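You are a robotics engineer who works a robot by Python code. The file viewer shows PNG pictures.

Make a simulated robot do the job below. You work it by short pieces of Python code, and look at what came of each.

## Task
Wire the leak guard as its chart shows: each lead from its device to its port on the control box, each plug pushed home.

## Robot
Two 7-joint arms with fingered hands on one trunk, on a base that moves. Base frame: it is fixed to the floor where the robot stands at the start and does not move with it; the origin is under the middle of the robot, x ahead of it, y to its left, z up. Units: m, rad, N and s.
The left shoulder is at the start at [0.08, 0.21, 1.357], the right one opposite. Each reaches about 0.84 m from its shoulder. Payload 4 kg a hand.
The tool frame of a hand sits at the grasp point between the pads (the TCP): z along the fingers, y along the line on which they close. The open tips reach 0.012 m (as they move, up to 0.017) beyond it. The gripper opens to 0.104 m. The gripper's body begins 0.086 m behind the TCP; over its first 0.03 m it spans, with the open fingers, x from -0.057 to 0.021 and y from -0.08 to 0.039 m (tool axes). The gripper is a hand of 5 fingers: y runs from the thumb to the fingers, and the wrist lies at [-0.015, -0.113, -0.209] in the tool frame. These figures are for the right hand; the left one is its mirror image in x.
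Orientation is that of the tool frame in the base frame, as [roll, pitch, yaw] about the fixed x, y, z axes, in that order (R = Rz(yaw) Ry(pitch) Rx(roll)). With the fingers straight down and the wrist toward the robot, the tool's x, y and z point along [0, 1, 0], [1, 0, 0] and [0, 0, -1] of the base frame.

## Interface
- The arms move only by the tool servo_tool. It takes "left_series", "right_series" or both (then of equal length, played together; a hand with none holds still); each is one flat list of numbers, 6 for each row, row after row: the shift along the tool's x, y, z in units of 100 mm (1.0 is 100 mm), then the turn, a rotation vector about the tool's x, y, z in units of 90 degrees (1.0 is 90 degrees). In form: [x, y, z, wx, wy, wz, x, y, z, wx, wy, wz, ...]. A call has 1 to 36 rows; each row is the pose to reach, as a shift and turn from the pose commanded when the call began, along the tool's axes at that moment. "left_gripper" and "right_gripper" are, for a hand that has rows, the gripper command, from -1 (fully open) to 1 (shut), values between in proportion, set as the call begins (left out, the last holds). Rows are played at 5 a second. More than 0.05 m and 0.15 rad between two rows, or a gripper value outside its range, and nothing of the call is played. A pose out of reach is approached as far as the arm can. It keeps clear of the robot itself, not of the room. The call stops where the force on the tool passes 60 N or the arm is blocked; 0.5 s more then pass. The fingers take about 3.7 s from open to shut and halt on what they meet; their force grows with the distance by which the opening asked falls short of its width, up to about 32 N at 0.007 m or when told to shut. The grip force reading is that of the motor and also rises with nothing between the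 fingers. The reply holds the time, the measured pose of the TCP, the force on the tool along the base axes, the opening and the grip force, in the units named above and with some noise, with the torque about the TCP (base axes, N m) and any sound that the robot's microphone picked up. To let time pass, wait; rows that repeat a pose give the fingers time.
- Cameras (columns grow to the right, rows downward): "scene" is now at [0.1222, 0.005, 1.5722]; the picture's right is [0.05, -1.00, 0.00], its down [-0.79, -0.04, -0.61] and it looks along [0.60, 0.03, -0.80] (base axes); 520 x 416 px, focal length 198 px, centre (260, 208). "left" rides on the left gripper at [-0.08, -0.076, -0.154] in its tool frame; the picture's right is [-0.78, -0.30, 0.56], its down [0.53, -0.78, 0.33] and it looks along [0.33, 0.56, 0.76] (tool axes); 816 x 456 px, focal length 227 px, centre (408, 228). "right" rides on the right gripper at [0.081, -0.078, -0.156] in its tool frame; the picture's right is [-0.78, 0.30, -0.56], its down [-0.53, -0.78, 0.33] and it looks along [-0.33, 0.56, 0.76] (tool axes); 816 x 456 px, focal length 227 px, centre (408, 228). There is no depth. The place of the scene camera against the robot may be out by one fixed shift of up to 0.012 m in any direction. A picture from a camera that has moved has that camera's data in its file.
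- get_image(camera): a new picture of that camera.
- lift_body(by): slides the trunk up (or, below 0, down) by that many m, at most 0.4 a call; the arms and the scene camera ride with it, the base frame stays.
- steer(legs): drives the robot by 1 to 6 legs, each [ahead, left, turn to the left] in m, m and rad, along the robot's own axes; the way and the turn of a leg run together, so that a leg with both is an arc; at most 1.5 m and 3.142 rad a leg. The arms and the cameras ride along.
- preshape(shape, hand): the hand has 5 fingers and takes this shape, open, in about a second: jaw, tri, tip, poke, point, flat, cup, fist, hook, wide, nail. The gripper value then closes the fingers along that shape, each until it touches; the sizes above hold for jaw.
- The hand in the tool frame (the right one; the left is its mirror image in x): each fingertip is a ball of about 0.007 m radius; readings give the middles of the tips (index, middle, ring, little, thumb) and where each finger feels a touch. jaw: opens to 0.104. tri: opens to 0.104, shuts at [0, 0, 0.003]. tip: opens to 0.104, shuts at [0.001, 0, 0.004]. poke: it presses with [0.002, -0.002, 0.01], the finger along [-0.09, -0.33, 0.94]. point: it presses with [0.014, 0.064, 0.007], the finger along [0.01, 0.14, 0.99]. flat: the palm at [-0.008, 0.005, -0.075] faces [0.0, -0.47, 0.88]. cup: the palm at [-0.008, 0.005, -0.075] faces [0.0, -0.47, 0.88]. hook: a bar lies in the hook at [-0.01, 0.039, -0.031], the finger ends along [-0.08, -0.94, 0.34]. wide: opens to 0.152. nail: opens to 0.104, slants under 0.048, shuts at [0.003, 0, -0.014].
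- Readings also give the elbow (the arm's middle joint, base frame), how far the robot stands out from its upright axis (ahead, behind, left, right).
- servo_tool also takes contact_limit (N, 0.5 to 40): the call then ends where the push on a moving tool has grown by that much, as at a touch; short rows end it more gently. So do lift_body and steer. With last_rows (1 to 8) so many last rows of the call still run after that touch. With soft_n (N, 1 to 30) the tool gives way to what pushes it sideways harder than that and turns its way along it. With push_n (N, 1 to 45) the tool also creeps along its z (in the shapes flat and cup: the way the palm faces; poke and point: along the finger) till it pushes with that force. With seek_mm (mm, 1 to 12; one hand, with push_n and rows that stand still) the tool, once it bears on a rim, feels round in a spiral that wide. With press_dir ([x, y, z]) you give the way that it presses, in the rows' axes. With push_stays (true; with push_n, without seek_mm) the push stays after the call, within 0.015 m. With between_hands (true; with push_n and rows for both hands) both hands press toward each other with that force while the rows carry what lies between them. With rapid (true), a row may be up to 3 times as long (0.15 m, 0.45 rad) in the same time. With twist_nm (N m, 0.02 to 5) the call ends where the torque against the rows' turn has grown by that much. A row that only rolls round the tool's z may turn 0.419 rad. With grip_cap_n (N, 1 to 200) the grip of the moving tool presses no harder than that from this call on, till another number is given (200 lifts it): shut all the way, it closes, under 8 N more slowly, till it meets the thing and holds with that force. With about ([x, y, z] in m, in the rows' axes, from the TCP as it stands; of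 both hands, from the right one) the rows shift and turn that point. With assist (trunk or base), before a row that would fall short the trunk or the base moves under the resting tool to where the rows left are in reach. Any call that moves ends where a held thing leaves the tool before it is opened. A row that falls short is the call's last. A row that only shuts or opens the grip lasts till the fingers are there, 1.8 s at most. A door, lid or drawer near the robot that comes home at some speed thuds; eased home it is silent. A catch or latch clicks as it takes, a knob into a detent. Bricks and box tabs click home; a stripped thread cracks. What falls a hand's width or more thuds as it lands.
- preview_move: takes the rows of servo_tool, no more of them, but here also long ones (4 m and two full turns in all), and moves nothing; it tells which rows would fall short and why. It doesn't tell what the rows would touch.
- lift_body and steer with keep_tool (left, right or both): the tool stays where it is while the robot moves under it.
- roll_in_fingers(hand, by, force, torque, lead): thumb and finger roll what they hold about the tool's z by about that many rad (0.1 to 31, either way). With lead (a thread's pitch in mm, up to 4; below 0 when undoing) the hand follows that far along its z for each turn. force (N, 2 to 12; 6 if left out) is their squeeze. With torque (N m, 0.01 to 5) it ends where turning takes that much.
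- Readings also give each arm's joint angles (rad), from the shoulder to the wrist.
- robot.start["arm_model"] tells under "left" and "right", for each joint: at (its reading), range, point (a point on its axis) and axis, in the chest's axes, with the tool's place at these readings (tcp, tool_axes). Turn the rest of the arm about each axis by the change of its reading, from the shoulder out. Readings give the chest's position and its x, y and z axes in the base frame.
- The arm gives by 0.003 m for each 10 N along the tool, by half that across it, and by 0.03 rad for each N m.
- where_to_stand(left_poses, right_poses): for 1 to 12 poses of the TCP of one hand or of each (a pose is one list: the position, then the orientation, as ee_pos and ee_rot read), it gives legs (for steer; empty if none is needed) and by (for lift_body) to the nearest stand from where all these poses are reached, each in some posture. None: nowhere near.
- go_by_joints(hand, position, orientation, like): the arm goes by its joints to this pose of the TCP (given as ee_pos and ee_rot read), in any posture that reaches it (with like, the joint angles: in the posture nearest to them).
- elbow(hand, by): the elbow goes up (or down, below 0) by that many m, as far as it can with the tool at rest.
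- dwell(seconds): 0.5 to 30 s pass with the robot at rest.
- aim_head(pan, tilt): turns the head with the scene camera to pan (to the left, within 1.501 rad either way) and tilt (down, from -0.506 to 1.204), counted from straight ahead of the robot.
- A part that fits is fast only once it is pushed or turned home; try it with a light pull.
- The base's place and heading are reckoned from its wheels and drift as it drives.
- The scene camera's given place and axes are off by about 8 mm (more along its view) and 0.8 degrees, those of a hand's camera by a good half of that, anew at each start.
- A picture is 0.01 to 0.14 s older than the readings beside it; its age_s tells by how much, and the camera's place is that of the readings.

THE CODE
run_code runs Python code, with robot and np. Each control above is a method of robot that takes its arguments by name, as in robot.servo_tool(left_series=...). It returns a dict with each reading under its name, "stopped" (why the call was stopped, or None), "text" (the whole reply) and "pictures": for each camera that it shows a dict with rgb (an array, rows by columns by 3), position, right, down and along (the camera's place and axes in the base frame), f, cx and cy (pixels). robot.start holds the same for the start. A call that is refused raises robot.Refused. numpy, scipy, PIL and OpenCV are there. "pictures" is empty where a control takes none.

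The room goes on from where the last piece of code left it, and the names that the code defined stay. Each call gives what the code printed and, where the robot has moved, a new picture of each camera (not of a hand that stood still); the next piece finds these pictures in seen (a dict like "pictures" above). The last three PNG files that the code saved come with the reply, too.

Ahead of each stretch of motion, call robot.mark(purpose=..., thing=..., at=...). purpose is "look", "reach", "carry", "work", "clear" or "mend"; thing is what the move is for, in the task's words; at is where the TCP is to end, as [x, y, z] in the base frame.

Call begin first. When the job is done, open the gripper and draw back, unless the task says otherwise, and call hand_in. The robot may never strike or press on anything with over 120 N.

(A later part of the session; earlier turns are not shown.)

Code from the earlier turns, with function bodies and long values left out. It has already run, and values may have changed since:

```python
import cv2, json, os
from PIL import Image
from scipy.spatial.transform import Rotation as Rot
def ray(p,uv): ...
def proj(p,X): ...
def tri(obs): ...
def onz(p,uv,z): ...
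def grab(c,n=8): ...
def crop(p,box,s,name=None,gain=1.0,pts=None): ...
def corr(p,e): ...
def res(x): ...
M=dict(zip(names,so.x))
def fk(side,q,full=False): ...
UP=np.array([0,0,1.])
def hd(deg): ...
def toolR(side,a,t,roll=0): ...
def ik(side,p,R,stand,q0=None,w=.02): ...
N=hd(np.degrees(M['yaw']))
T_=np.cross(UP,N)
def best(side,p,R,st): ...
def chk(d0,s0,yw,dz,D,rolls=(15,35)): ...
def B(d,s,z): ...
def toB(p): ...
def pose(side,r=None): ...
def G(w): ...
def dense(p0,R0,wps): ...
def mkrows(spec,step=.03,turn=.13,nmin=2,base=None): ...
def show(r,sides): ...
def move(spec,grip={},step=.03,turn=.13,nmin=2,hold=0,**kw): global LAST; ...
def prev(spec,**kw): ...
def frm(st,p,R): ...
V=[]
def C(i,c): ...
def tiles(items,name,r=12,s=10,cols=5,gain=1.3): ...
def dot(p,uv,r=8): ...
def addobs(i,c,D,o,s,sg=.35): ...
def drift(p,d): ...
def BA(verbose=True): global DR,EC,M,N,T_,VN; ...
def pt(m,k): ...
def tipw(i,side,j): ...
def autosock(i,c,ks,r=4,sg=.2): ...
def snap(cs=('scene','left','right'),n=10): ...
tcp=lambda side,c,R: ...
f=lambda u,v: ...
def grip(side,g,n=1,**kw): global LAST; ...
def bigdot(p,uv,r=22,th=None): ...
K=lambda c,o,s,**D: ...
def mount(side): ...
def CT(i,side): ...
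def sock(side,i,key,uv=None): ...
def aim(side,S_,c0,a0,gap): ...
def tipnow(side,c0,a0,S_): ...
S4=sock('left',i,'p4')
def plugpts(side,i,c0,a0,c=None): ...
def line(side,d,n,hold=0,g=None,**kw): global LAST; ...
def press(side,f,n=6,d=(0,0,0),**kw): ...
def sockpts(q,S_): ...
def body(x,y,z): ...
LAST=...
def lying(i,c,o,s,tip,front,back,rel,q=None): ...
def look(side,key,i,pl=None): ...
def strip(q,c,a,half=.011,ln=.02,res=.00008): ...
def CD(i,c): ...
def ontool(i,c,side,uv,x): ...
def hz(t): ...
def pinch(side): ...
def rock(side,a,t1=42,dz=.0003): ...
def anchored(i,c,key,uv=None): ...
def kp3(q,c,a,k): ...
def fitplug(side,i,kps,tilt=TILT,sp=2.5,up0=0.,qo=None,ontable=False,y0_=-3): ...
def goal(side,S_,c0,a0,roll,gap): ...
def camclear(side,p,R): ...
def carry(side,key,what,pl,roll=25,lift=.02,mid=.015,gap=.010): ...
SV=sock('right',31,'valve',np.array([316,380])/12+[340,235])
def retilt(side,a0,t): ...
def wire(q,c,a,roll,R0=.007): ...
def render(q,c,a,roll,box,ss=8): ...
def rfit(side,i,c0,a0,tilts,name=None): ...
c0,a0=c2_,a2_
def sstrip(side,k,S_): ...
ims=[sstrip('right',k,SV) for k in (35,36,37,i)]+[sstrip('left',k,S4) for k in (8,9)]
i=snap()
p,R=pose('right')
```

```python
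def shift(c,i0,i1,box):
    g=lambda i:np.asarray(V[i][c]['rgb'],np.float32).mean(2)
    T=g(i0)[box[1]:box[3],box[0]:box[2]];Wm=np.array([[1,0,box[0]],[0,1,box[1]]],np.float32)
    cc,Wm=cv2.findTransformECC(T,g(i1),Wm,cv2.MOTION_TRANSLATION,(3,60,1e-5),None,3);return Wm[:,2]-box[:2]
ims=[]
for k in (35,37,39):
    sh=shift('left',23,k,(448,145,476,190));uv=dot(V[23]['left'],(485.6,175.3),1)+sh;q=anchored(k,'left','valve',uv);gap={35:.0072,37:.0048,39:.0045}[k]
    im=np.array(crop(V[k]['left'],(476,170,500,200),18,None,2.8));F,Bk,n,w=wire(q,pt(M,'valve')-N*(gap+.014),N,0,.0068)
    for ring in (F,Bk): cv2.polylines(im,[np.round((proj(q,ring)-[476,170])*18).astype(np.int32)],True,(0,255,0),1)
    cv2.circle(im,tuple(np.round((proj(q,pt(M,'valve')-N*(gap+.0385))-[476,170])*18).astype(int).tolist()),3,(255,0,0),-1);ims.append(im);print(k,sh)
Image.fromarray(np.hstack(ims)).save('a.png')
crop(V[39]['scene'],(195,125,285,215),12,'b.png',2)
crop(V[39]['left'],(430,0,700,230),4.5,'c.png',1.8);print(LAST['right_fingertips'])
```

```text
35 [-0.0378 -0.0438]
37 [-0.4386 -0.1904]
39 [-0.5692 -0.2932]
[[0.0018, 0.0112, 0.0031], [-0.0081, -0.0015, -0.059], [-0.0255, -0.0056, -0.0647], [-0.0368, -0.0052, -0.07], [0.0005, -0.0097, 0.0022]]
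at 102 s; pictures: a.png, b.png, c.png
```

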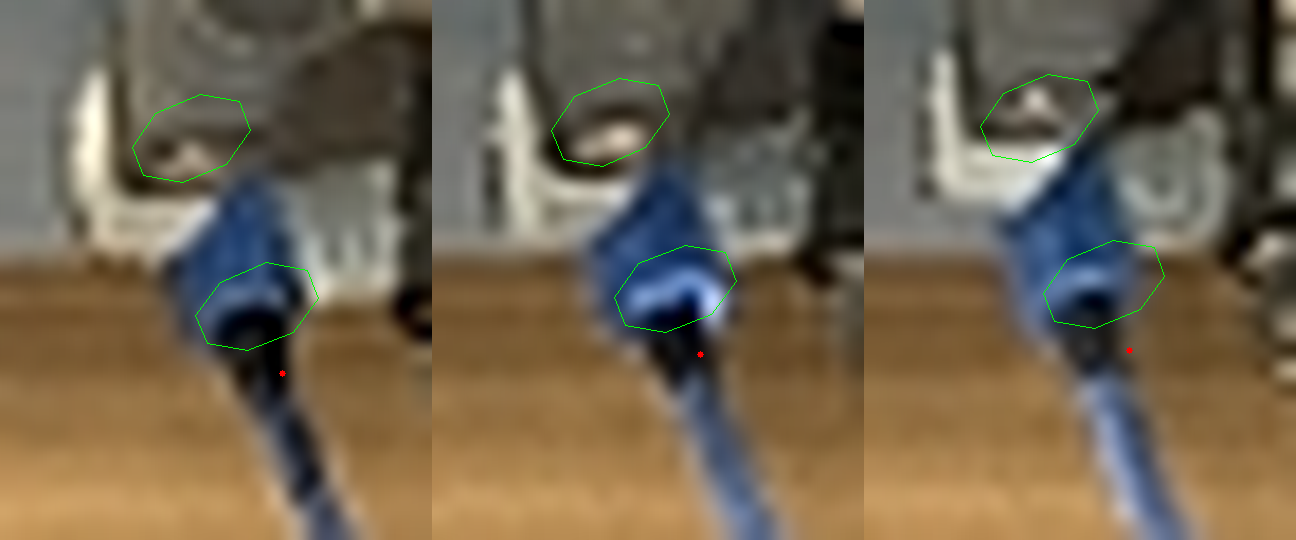

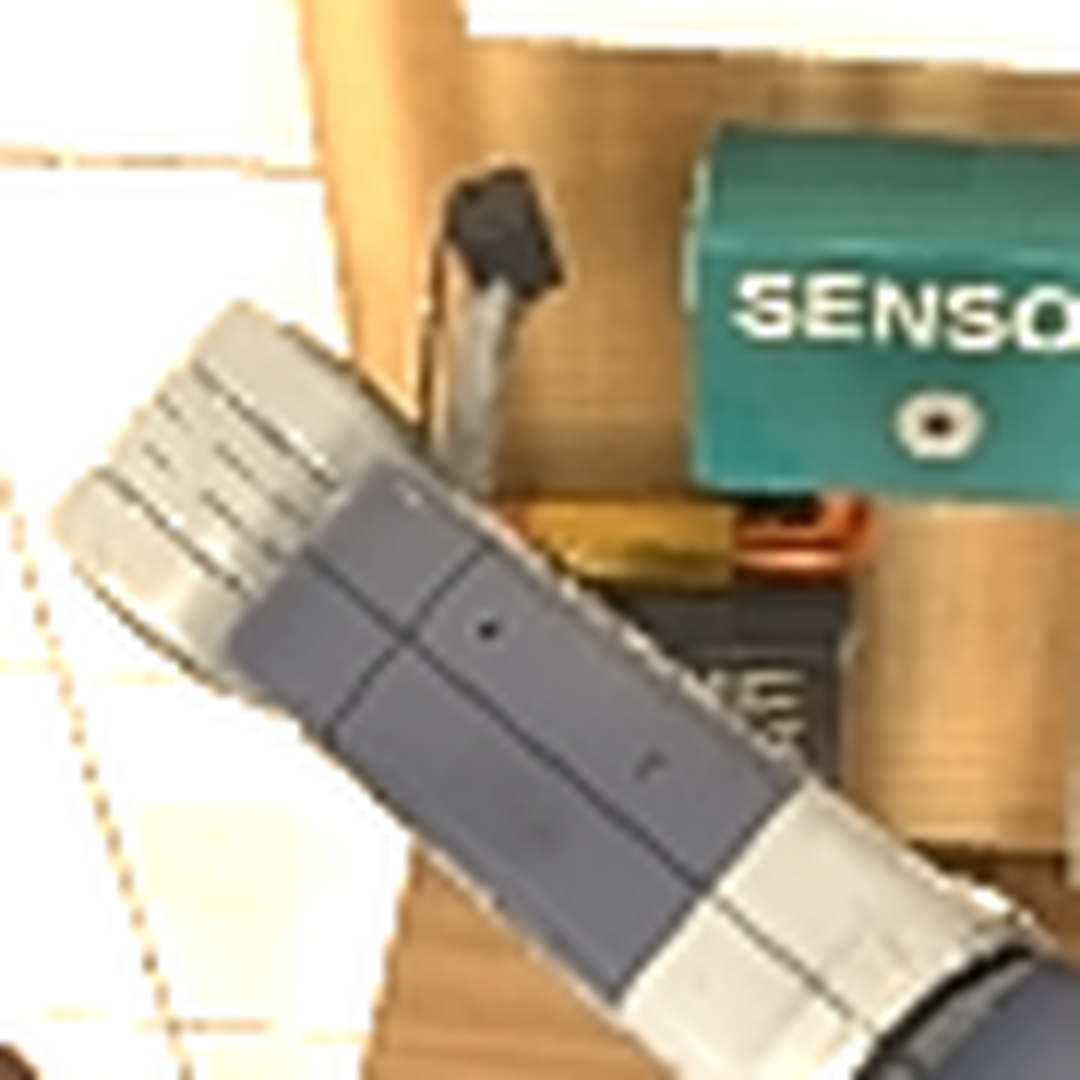

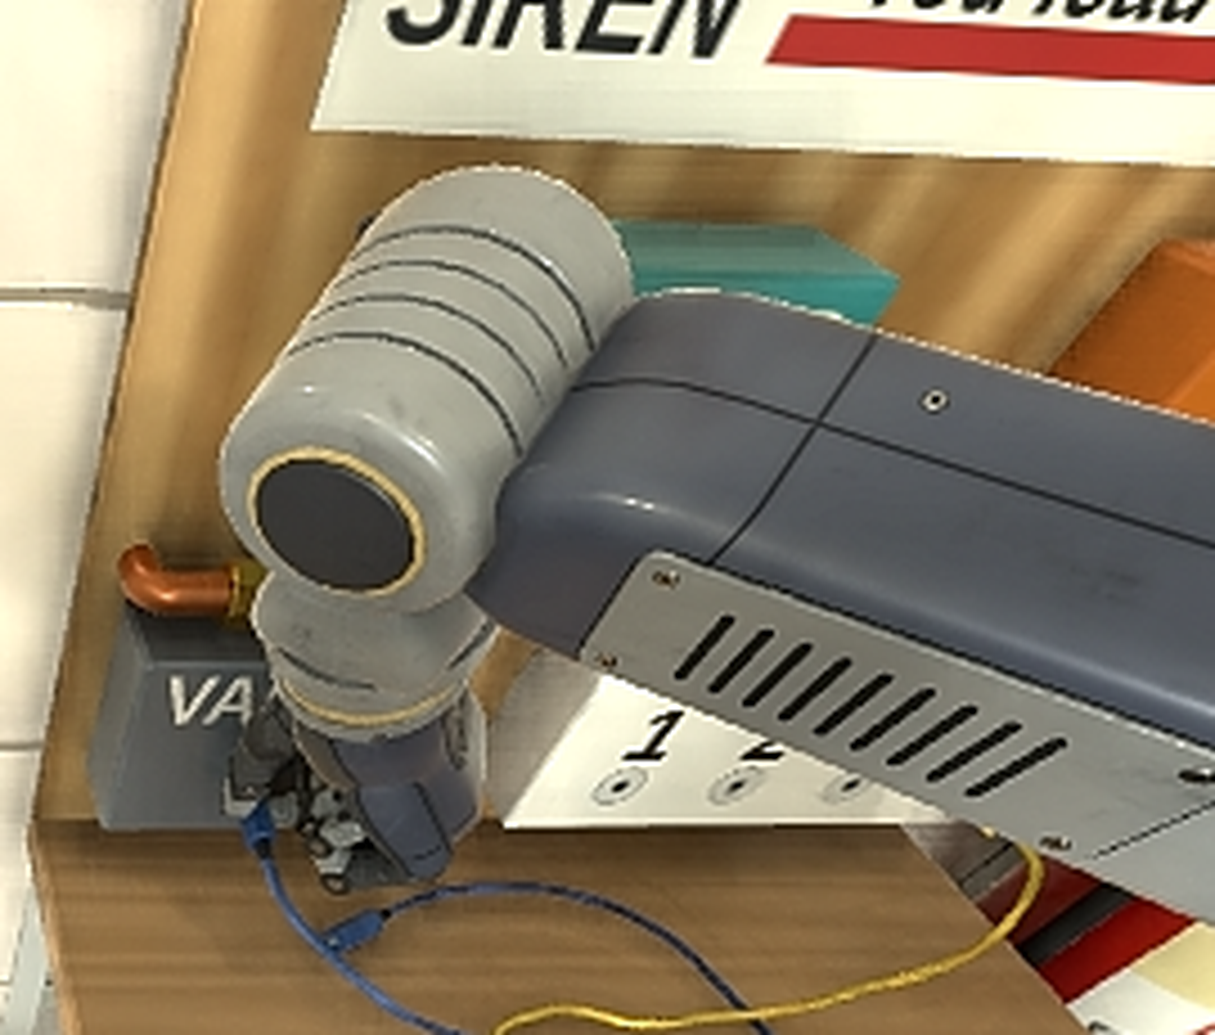

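```python
def lview(k,key,gap,box,ref,tb,c='left'):
    sh=shift(c,ref[0],k,tb);q=anchored(k,c,key,ref[1]+sh)
    im=np.array(crop(V[k][c],box,18,None,2.8));F,Bk,n,w=wire(q,pt(M,key)-N*(gap+.014),N,0,.0068)
    for ring in (F,Bk): cv2.polylines(im,[np.round((proj(q,ring)-box[:2])*18).astype(np.int32)],True,(0,255,0),1)
    cv2.circle(im,tuple(np.round((proj(q,pt(M,key)-N*(gap+.0385))-box[:2])*18).astype(int).tolist()),3,(255,0,0),-1);return im
refV=(23,dot(V[23]['left'],(485.6,175.3),1))
line('right',B(-.007,-.0006,0),4,hold=2);print(toB(np.array(LAST['right_mean force'])));i=snap();p,R=pose('right');print(toB(p+R@c0-SV))
Image.fromarray(np.hstack([sstrip('right',k,SV) for k in (39,i)])).save('a.png')
Image.fromarray(np.hstack([lview(k,'valve',.0045,(476,170,500,200),refV,(448,145,476,190)) for k in (39,i)])).save('b.png')
```

```text
t 103.0 stopped: None
  right [0.7946 0.1773 0.9521] B [0.7226 0.375  0.9521] F(B) [-5.3 -0.5  1.8] w 0.0125 g 18.1 q [-0.539, 1.054, -0.52, 0.609, -0.065, -1.669, 2.677]
  > left_mean force: [0.42, 0.22, 0.11]
  > right_mean force: [-6.01, 0.98, 1.85]
  > right_touch: [[0.0008, 0.0079, 0.0036], -, -, -, [0.0027, -0.0059, 0.0039]]
  > right joints allow a turn about the tool's z of: [0.524, -6.283]
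  moment [0.0097 0.0026 0.04  ]
[-6.0604 -0.5931  1.85  ]
view 40
[-0.0174  0.002   0.0019]
at 103 s; pictures: scene, a.png, b.png
```

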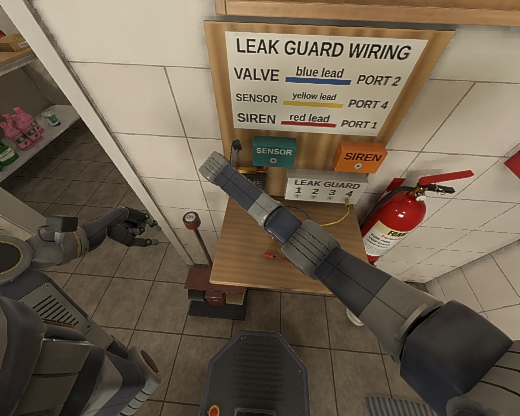

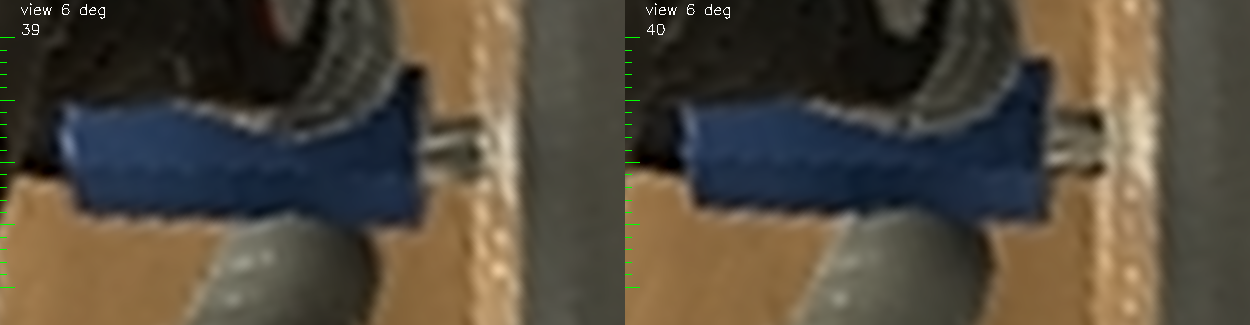

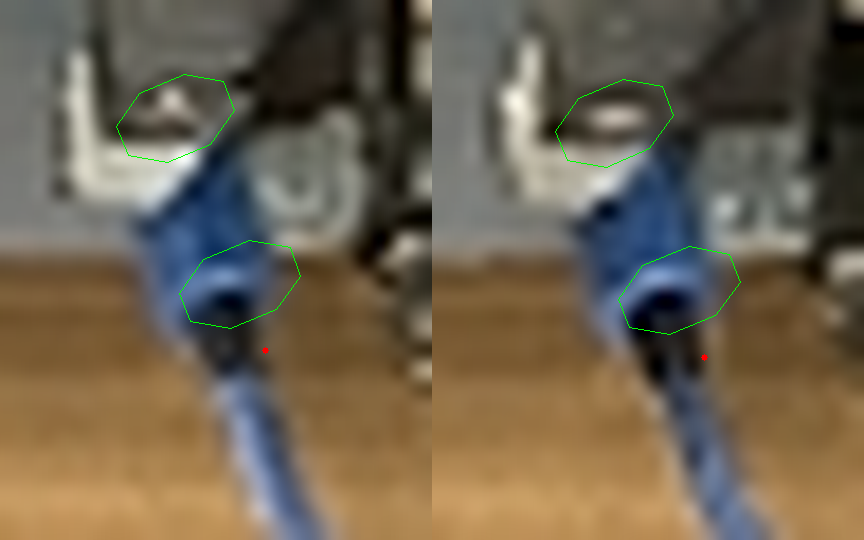

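```python
line('right',B(-.004,-.0008,0),3,hold=1)
grip('right',1,n=2,grip_cap_n=1.5)
line('right',B(-.001,0,-.003),4,hold=2);print(toB(np.array(LAST['right_mean force'])),LAST['right_fingertips']);i=snap();p,R=pose('right');print(toB(p+R@c0-SV))
Image.fromarray(np.hstack([sstrip('right',k,SV) for k in (40,i)])).save('a.png')
Image.fromarray(np.hstack([lview(k,'valve',.0045,(476,170,500,200),refV,(448,145,476,190)) for k in (40,i)])).save('b.png')
```

```text
t 104.0 stopped: None
  right [0.7935 0.1756 0.9516] B [0.722  0.3731 0.9516] F(B) [ 1.6 -0.   1.4] w 0.012 g 17.9 q [-0.534, 1.04, -0.522, 0.641, -0.07, -1.679, 2.681]
  > right_touch: [[0.0019, 0.0065, 0.0042], -, -, -, [0.0023, -0.007, 0.0041]]
  > right joints allow a turn about the tool's z of: [0.524, -6.283]
  moment [ 0.0199 -0.0361  0.05  ]
t 104.9 stopped: None
  right [0.7932 0.1753 0.9518] B [0.7218 0.3727 0.9518] F(B) [ 1.4 -0.8  2.6] w 0.0134 g 2.5 q [-0.534, 1.038, -0.522, 0.642, -0.07, -1.681, 2.681]
  > left_mean force: [-0.12, -0.01, -0.15]
  > right_mean force: [1.04, -0.79, 2.34]
  > right_touch: [[0.0006, 0.0058, 0.0045], -, -, -, [0.002, -0.0068, 0.0052]]
  > right joints allow a turn about the tool's z of: [0.524, -6.283]
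[[0.0014, 0.0111, 0.0033], [-0.0078, -0.0031, -0.0579], [-0.0255, -0.0056, -0.0647], [-0.0367, -0.0061, -0.0702], [0.0016, -0.0129, 0.0025]]
t 106.2 stopped: None
  right [0.7924 0.1758 0.9483] B [0.7209 0.373  0.9483] F(B) [-1.   1.2  1.4] w 0.0131 g 1.6 q [-0.536, 1.035, -0.522, 0.635, -0.07, -1.674, 2.686]
  > left_mean force: [-0.05, 0.18, -0.05]
  > right_mean force: [0.53, 0.69, 1.09]
  > right_touch: [-, -, -, -, [0.0017, -0.0081, 0.0032]]
  > right joints allow a turn about the tool's z of: [0.524, -6.283]
  moment [ 0.0168  0.0148 -0.02  ]
[0.3354 0.8028 1.09  ] [[0.0007, 0.013, 0.0034], [-0.008, -0.0036, -0.0512], [-0.0245, -0.0059, -0.0582], [-0.0364, -0.0076, -0.0648], [0.0005, -0.0136, 0.0033]]
view 41
[-0.0192 -0.     -0.0019]
at 106 s; pictures: scene, right, a.png, b.png
```

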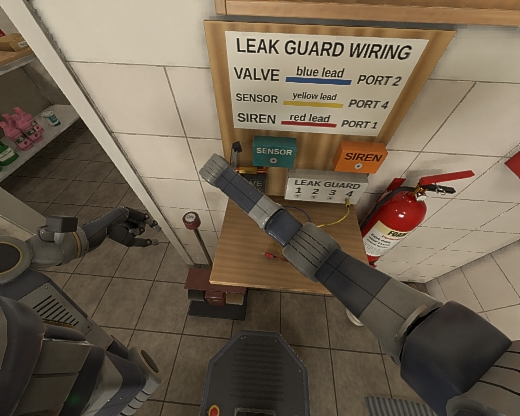

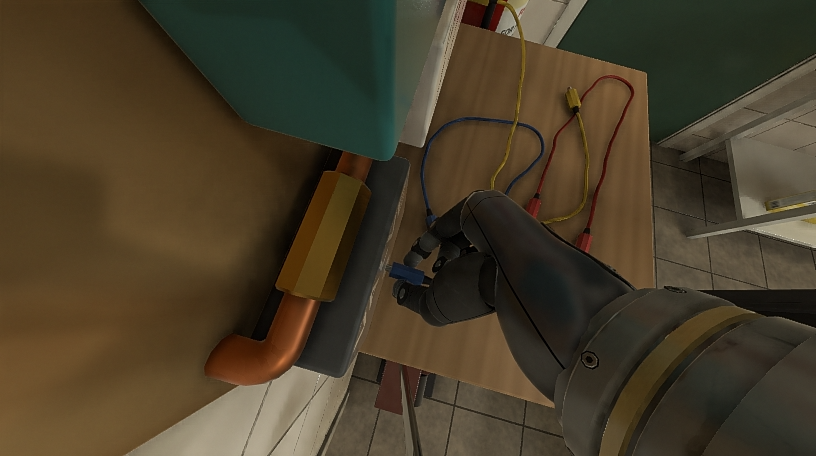

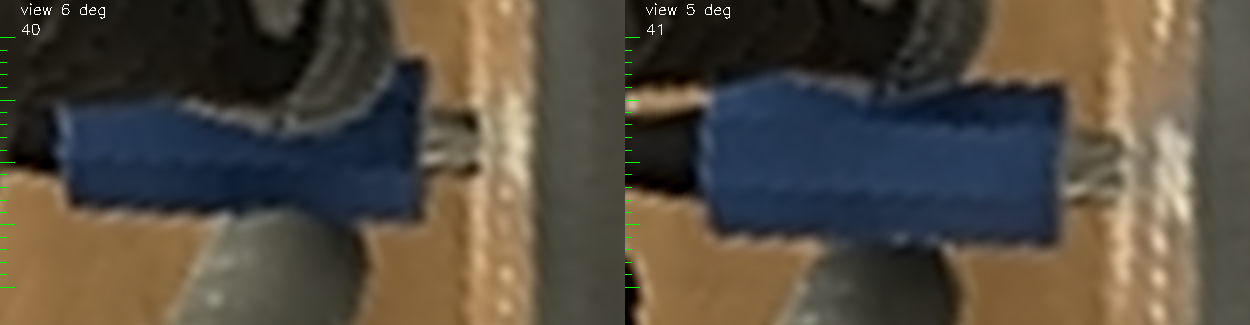

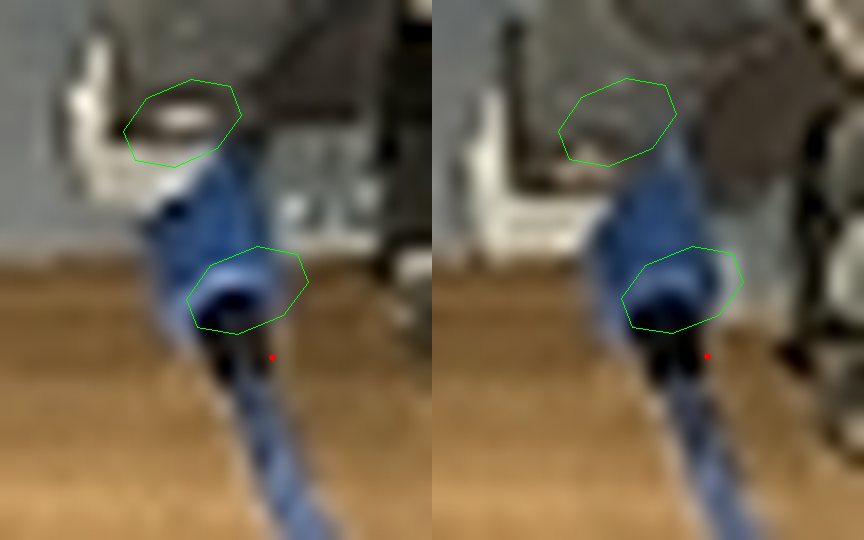

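```python
grip('right',1,n=2,grip_cap_n=20)
line('right',B(.001,-.0005,.0018),3,hold=2);print(toB(np.array(LAST['right_mean force'])),LAST['right_fingertips']);i=snap();p,R=pose('right');print(toB(p+R@c0-SV))
Image.fromarray(np.hstack([sstrip('right',k,SV) for k in (41,i)])).save('a.png')
Image.fromarray(np.hstack([lview(k,'valve',.0045,(476,170,500,200),refV,(448,145,476,190)) for k in (41,i)])).save('b.png')
```

```text
t 107.1 stopped: None
  right [0.7927 0.1754 0.9483] B [0.7213 0.3727 0.9483] F(B) [1.  1.6 1. ] w 0.0115 g 20.0 q [-0.536, 1.035, -0.522, 0.635, -0.07, -1.674, 2.686]
  > left_mean force: [0.02, -0.08, 0.16]
  > right_mean force: [-0.04, 1.0, 0.77]
  > right_touch: [[0.0014, 0.0065, 0.0034], -, -, -, [0.0014, -0.0073, 0.0033]]
  > right joints allow a turn about the tool's z of: [0.524, -6.283]
[[0.0007, 0.0102, 0.0023], [-0.0085, -0.0026, -0.0556], [-0.0246, -0.0056, -0.0628], [-0.0362, -0.0071, -0.0687], [-0.0003, -0.012, 0.0019]]
t 108.3 stopped: None
  right [0.7916 0.1755 0.9485] B [0.7202 0.3725 0.9485] F(B) [-0.9  1.1 -0.7] w 0.0108 g 19.6 q [-0.532, 1.033, -0.522, 0.642, -0.07, -1.677, 2.681]
  > left_mean force: [0.11, -0.01, 0.06]
  > right_mean force: [-0.25, 1.37, -0.55]
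  > right_touch: [[0.0014, 0.0068, 0.0027], -, -, -, [0.0003, -0.0068, 0.0026]]
  > right joints allow a turn about the tool's z of: [0.524, -6.283]
  moment [ 0.0219 -0.0045  0.    ]
[-0.5928  1.2602 -0.55  ] [[0.0007, 0.0102, 0.0023], [-0.0077, -0.0024, -0.0584], [-0.025, -0.0051, -0.0646], [-0.0367, -0.0057, -0.0697], [-0.0003, -0.012, 0.0019]]
view 42
[-0.0199 -0.0005 -0.0017]
at 108 s; pictures: scene, a.png, b.png
```

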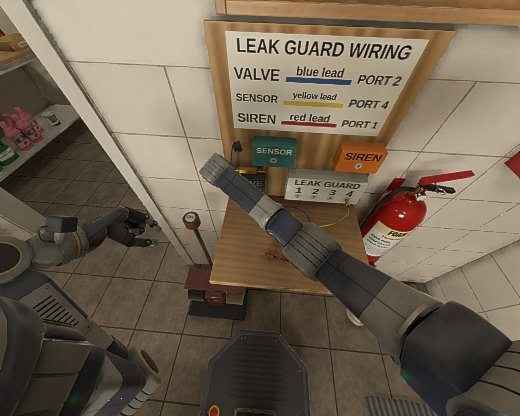

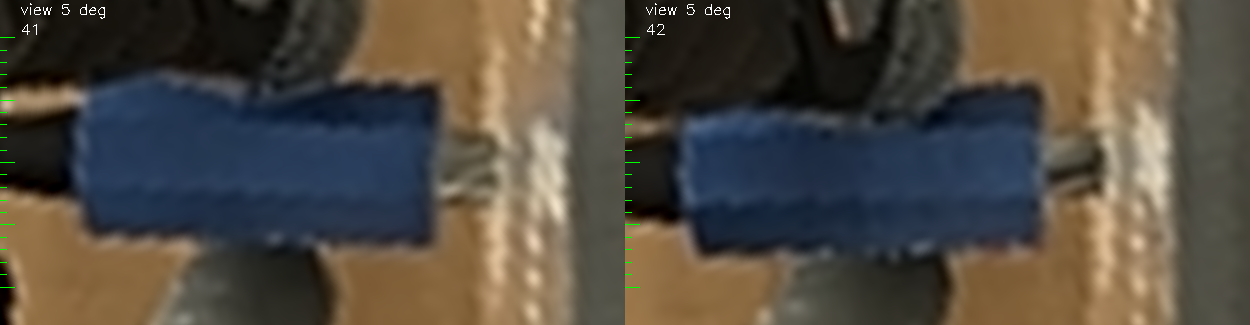

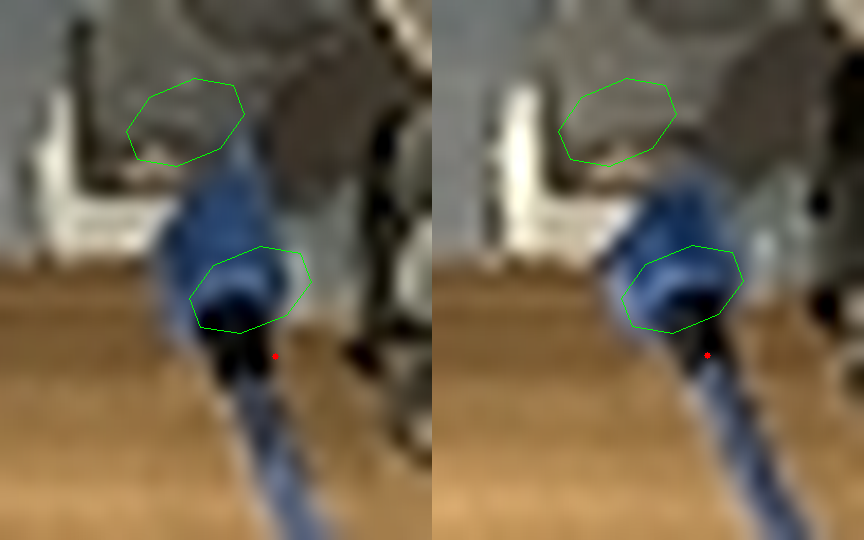

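```python
press('right',21,7,d=T_*.0007);i=snap();p,R=pose('right');print(toB(p+R@c0-SV))
Image.fromarray(np.hstack([sstrip('right',k,SV) for k in (42,i)])).save('a.png')
Image.fromarray(np.hstack([lview(k,'valve',g_,(476,170,500,200),refV,(448,145,476,190)) for k,g_ in ((42,.0045),(i,0))])).save('b.png')
```

```text
t 110.0 stopped: None
  right [0.7973 0.1733 0.9486] B [0.7262 0.3719 0.9486] F(B) [-16.5   0.1   0.5] w 0.0105 g 19.7 q [-0.546, 1.077, -0.511, 0.55, -0.059, -1.639, 2.667]
  > left_mean force: [-0.15, 0.14, -0.11]
  > right_mean force: [-14.38, 3.39, 0.25]
  > right_touch: [[0.0001, 0.0083, 0.0028], -, -, -, [-0.0048, -0.0065, 0.0015]]
  > right joints allow a turn about the tool's z of: [0.524, -6.283]
  moment [ 0.0111  0.0754 -0.06  ]
view 43
[-0.0138 -0.0012 -0.0016]
at 110 s; pictures: scene, right, a.png, b.png
```

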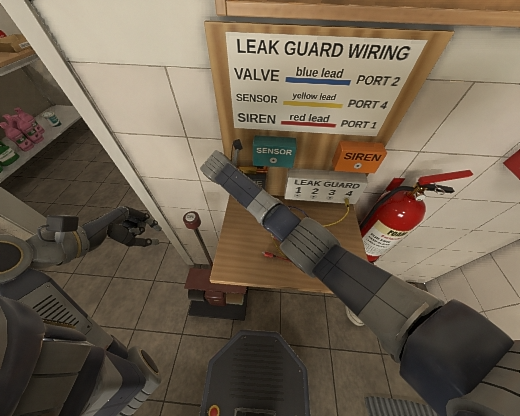

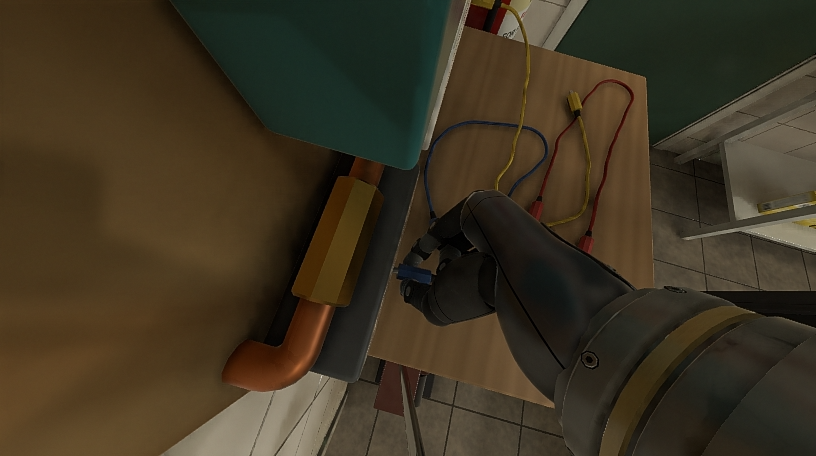

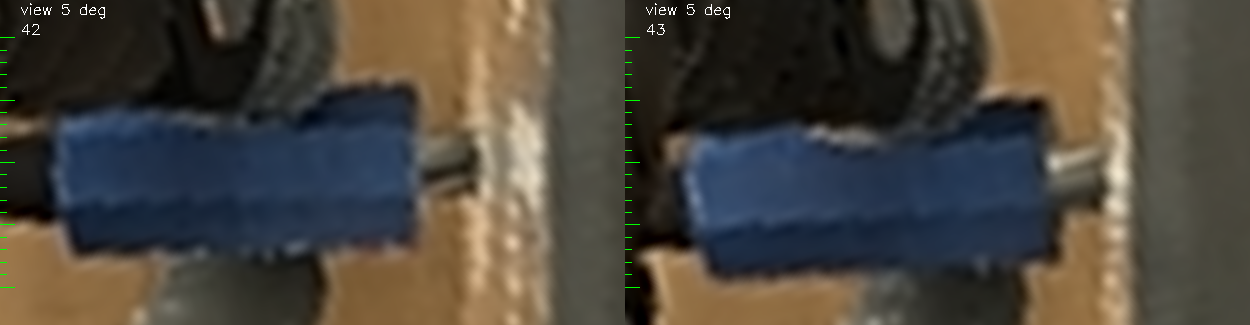

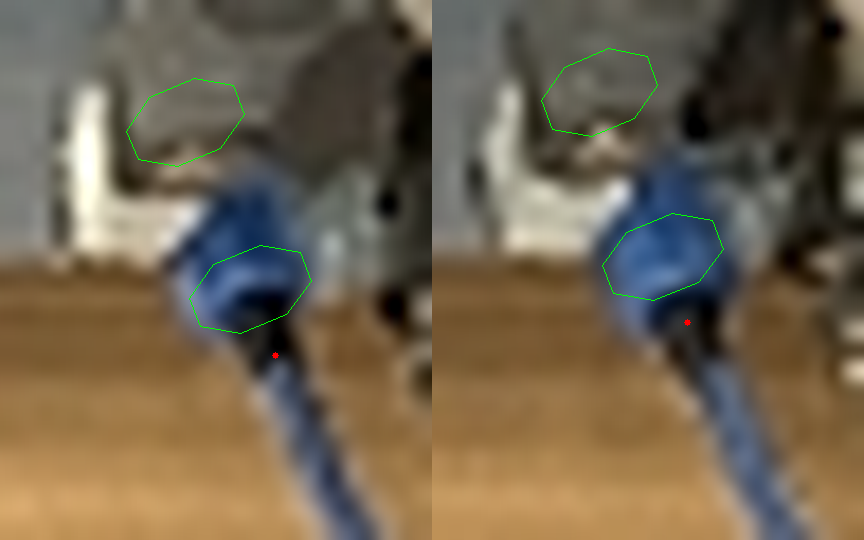

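```python
def bind(side,S_):
    p,R=pose(side);F=np.array(LAST[side+'_force']);print('  moment about socket',np.round(toB(np.array(LAST[side+'_moment'])-np.cross(S_-p,F)),3))
p,R=pose('right');line('right',B(0,.002,.0006),5,hold=2,push_n=21,press_dir=(R.T@N).tolist());bind('right',SV);i=snap();p,R=pose('right');print(toB(p+R@c0-SV),LAST['right_fingertips'])
Image.fromarray(np.hstack([sstrip('right',k,SV) for k in (43,i)])).save('a.png')
Image.fromarray(np.hstack([lview(k,'valve',g_,(476,170,500,200),refV,(448,145,476,190)) for k,g_ in ((43,.0045),(i,.0045))])).save('b.png')
```

```text
t 111.7 stopped: None
  right [0.803  0.1738 0.951 ] B [0.7316 0.3738 0.951 ] F(B) [-17.7  -2.9   2.1] w 0.0111 g 19.6 q [-0.559, 1.108, -0.506, 0.487, -0.056, -1.614, 2.669]
  > left_mean force: [0.0, -0.09, 0.04]
  > right_mean force: [-17.25, 1.87, 0.52]
  > right_touch: [[-0.0001, 0.008, 0.0024], -, -, -, [-0.0087, -0.0035, -0.0001]]
  > right joints allow a turn about the tool's z of: [0.524, -4.712]
  moment [-0.0037  0.0921 -0.08  ]
  moment about socket [ 0.004  0.046 -0.077]
view 44
[-0.0084  0.0008  0.0008] [[0.0009, 0.0118, 0.0037], [-0.0077, -0.0024, -0.0584], [-0.025, -0.0051, -0.0646], [-0.0367, -0.0057, -0.0697], [-0.0096, -0.0093, 0.0005]]
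at 112 s; pictures: scene, right, a.png, b.png
```

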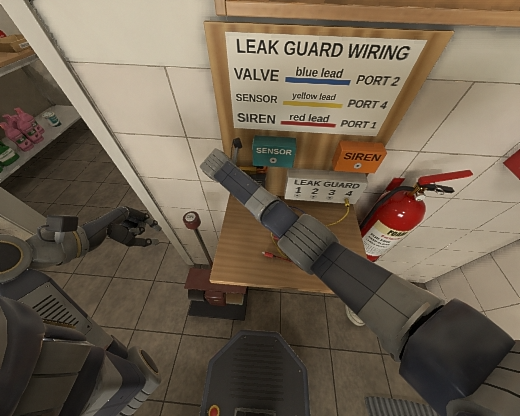

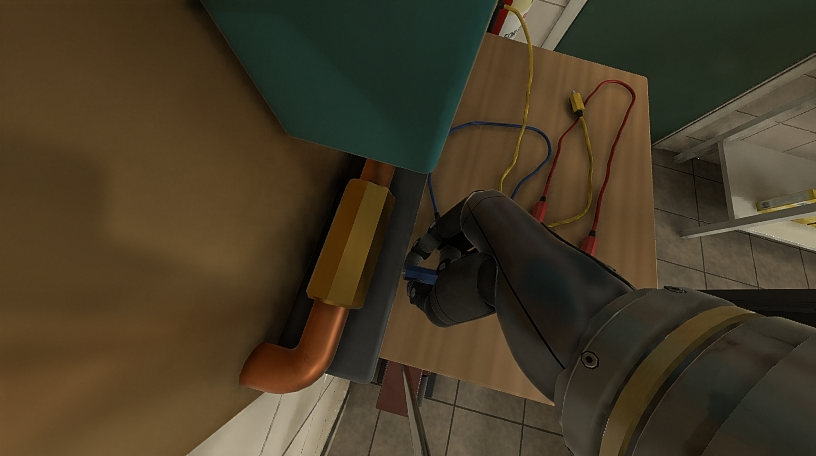

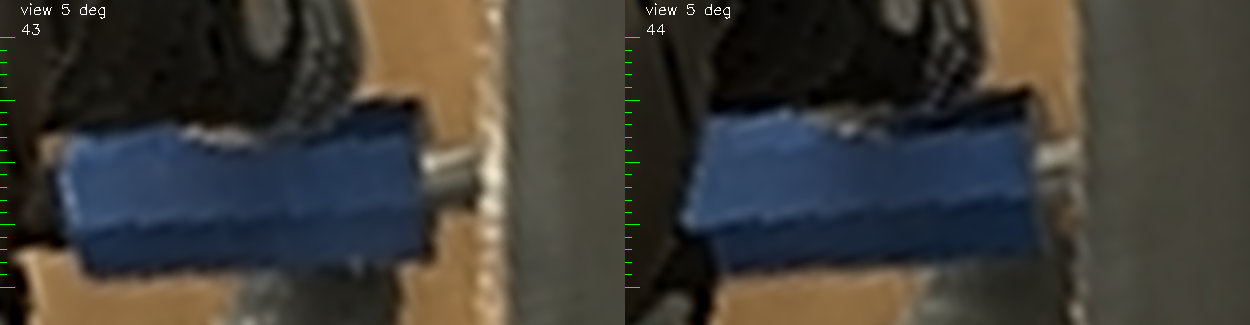

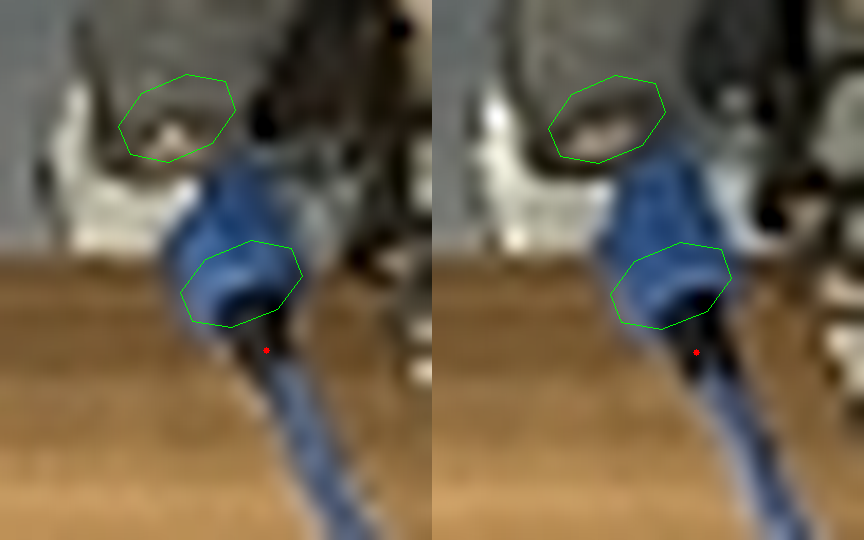

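```python
st=np.array(LAST['robot x, y, heading']+[-.06])
for t in (50,60):
    for ro in (0,18,35,55):
        Rg=toolR('right',N,t,ro);tg=tcp('right',SV-N*.026,Rg);q,e,mg,el=ik('right',tg,Rg,st,q0=LAST['right_joint angles'])
        print(t,ro,np.round(q,2),round(e,3),round(mg,2),np.round(toB(el),2),'wrist',np.round(toB(tg+Rg@[-.015,-.113,-.209]),3))
Rg=toolR('right',N,60,18);prev(dict(right=[(tcp('right',SV-N*.026,Rg),Rg)]))
```

```text
50 0 [-0.69  0.98 -0.76  0.49 -0.36 -1.68  2.99] 0.0 0.02 [0.4  0.22 1.12] wrist [0.542 0.486 1.072]
50 18 [-0.56  0.82 -0.59  0.85 -0.41 -1.61  3.  ] 0.0 0.0 [0.39 0.18 1.08] wrist [0.542 0.442 1.101]
50 35 [-0.52  0.67 -0.4   1.08 -0.4  -1.46  3.  ] 0.0 0.0 [0.36 0.16 1.05] wrist [0.542 0.395 1.114]
50 55 [-0.48  0.53 -0.25  1.27 -0.27 -1.24  3.  ] 0.0 0.0 [0.33 0.14 1.03] wrist [0.542 0.337 1.11 ]
60 0 [-0.98  0.87  0.33  0.5  -1.42 -1.47  3.  ] 0.027 0.0 [0.32 0.26 1.09] wrist [0.523 0.486 1.041]
60 18 [-1.03  0.76  0.41  0.8  -1.24 -1.35  3.  ] 0.007 0.0 [0.3  0.25 1.07] wrist [0.523 0.452 1.07 ]
60 35 [-1.07  0.67  0.51  1.02 -1.05 -1.22  3.  ] 0.004 0.0 [0.28 0.23 1.05] wrist [0.523 0.413 1.088]
60 55 [-1.09  0.57  0.61  1.22 -0.76 -1.06  3.  ] 0.002 0.0 [0.26 0.21 1.04] wrist [0.523 0.363 1.092]
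6 rows: every row is in reach
right fingertips at the last pose, as now bent (base frame): [[0.794, 0.165, 0.943], [0.739, 0.186, 0.969], [0.726, 0.195, 0.959], [0.717, 0.2, 0.951], [0.791, 0.189, 0.942]]
at 112 s; pictures: scene
```

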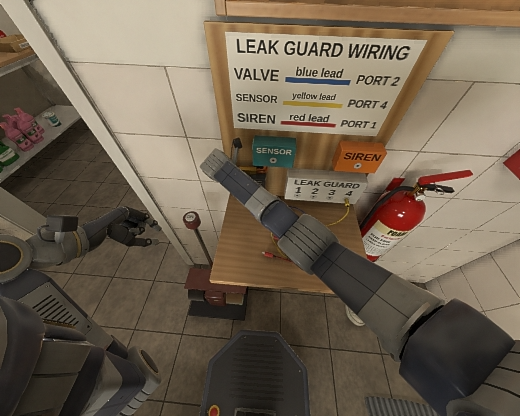

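```python
Rg=Rot.from_euler('z',5,degrees=True).as_matrix()@toolR('right',N,54,20);tg=tcp('right',SV+B(-.0255,-.0005,-.0018),Rg)
robot.mark(purpose='mend',thing='blue lead plug in the valve',at=tg.tolist())
line('right',B(-.0125,0,0),3,hold=3,g=G(.021));print(LAST['right_fingertips']);i=snap(['right','left'])
Image.fromarray(np.hstack([sstrip('right',k,SV) for k in (44,i)])).save('a.png')
Image.fromarray(np.hstack([lview(k,'valve',g_,(476,170,500,200),refV,(448,145,476,190)) for k,g_ in ((44,.0045),(i,.0045))])).save('b.png')
```

```text
t 113.4 stopped: None
  right [0.7992 0.1757 0.9501] B [0.7275 0.3747 0.9501] F(B) [ 0.1 -1.1 -0.6] w 0.0239 g 0.0 q [-0.543, 1.065, -0.511, 0.583, -0.072, -1.651, 2.676]
  > left_mean force: [0.04, -0.19, -0.13]
  > right_mean force: [-0.09, -0.08, -0.2]
  > right joints allow a turn about the tool's z of: [0.524, -6.283]
  moment [-0.0091 -0.0438 -0.02  ]
[[-0.0005, 0.0169, 0.0046], [-0.0091, -0.0038, -0.0479], [-0.0248, -0.0068, -0.057], [-0.038, -0.0082, -0.0618], [0.0002, -0.0178, 0.0016]]
view 45
at 113 s; pictures: scene, right, a.png, b.png
```

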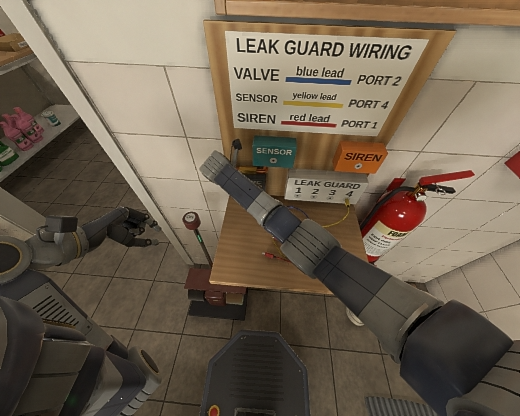

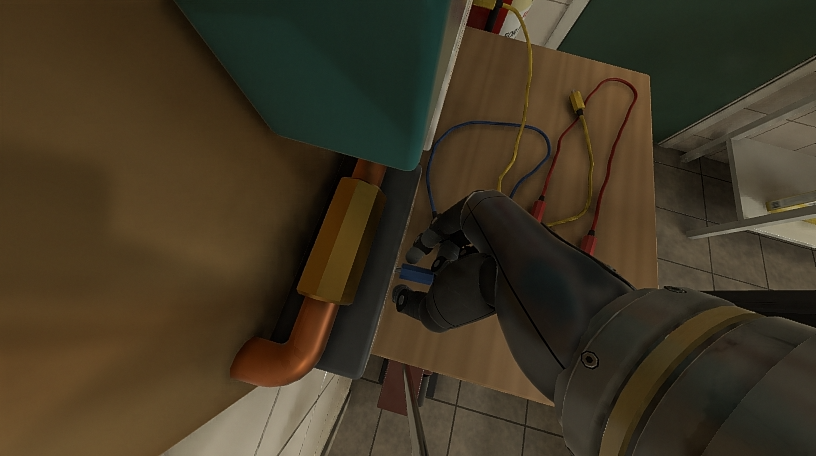

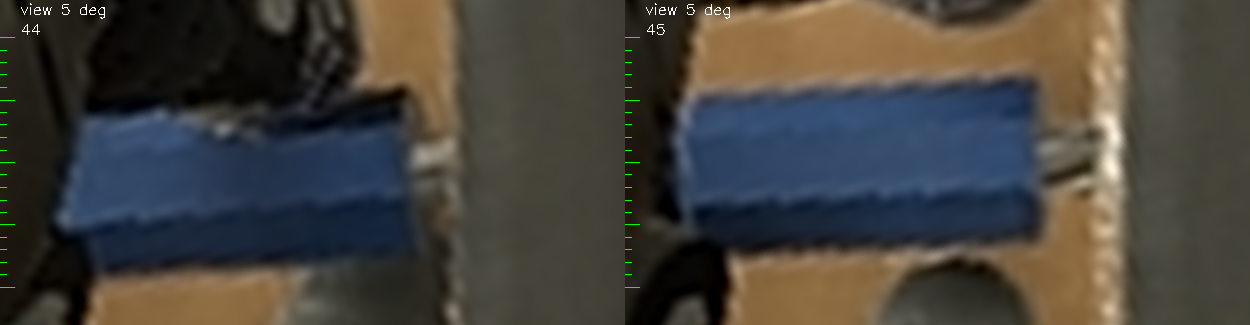

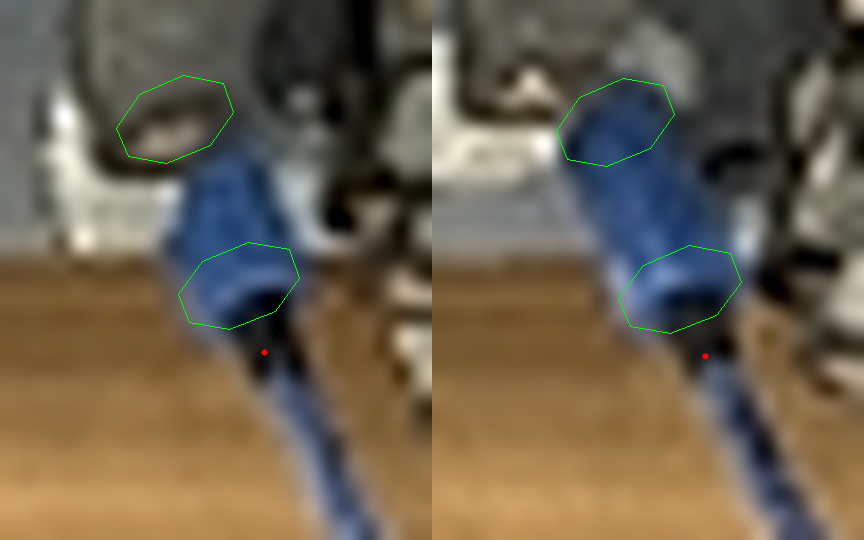

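```python
tg=tcp('right',SV+B(-.0255,-.0008,-.0018),Rg)
move(dict(right=[(tg,Rg)]),step=.006,turn=.1,hold=1);i=snap();print(toB(pinch('right')-SV),LAST['right_fingertips'])
look('right','valve',i)
```

```text
t 115.2 stopped: None
  right [0.7852 0.1768 0.9457] B [0.7137 0.3721 0.9457] F(B) [ 0.3 -0.1  0.3] w 0.0239 g 0.0 q [-0.503, 0.745, -0.644, 0.962, -0.445, -1.543, 3.007]
  > right joints allow a turn about the tool's z of: [3.316, -4.014]
  err right [ 1.   0.  -1.2] [-0.03  0.34  0.08]
view 46
[-0.0245 -0.0005 -0.003 ] [[-0.0005, 0.0169, 0.0046], [-0.0089, -0.0041, -0.0467], [-0.0248, -0.0073, -0.0562], [-0.0359, -0.0082, -0.0617], [0.0007, -0.0189, 0.0017]]
other box (450, 150, 520, 220)
at 116 s; pictures: scene, right, a.png, b.png
```

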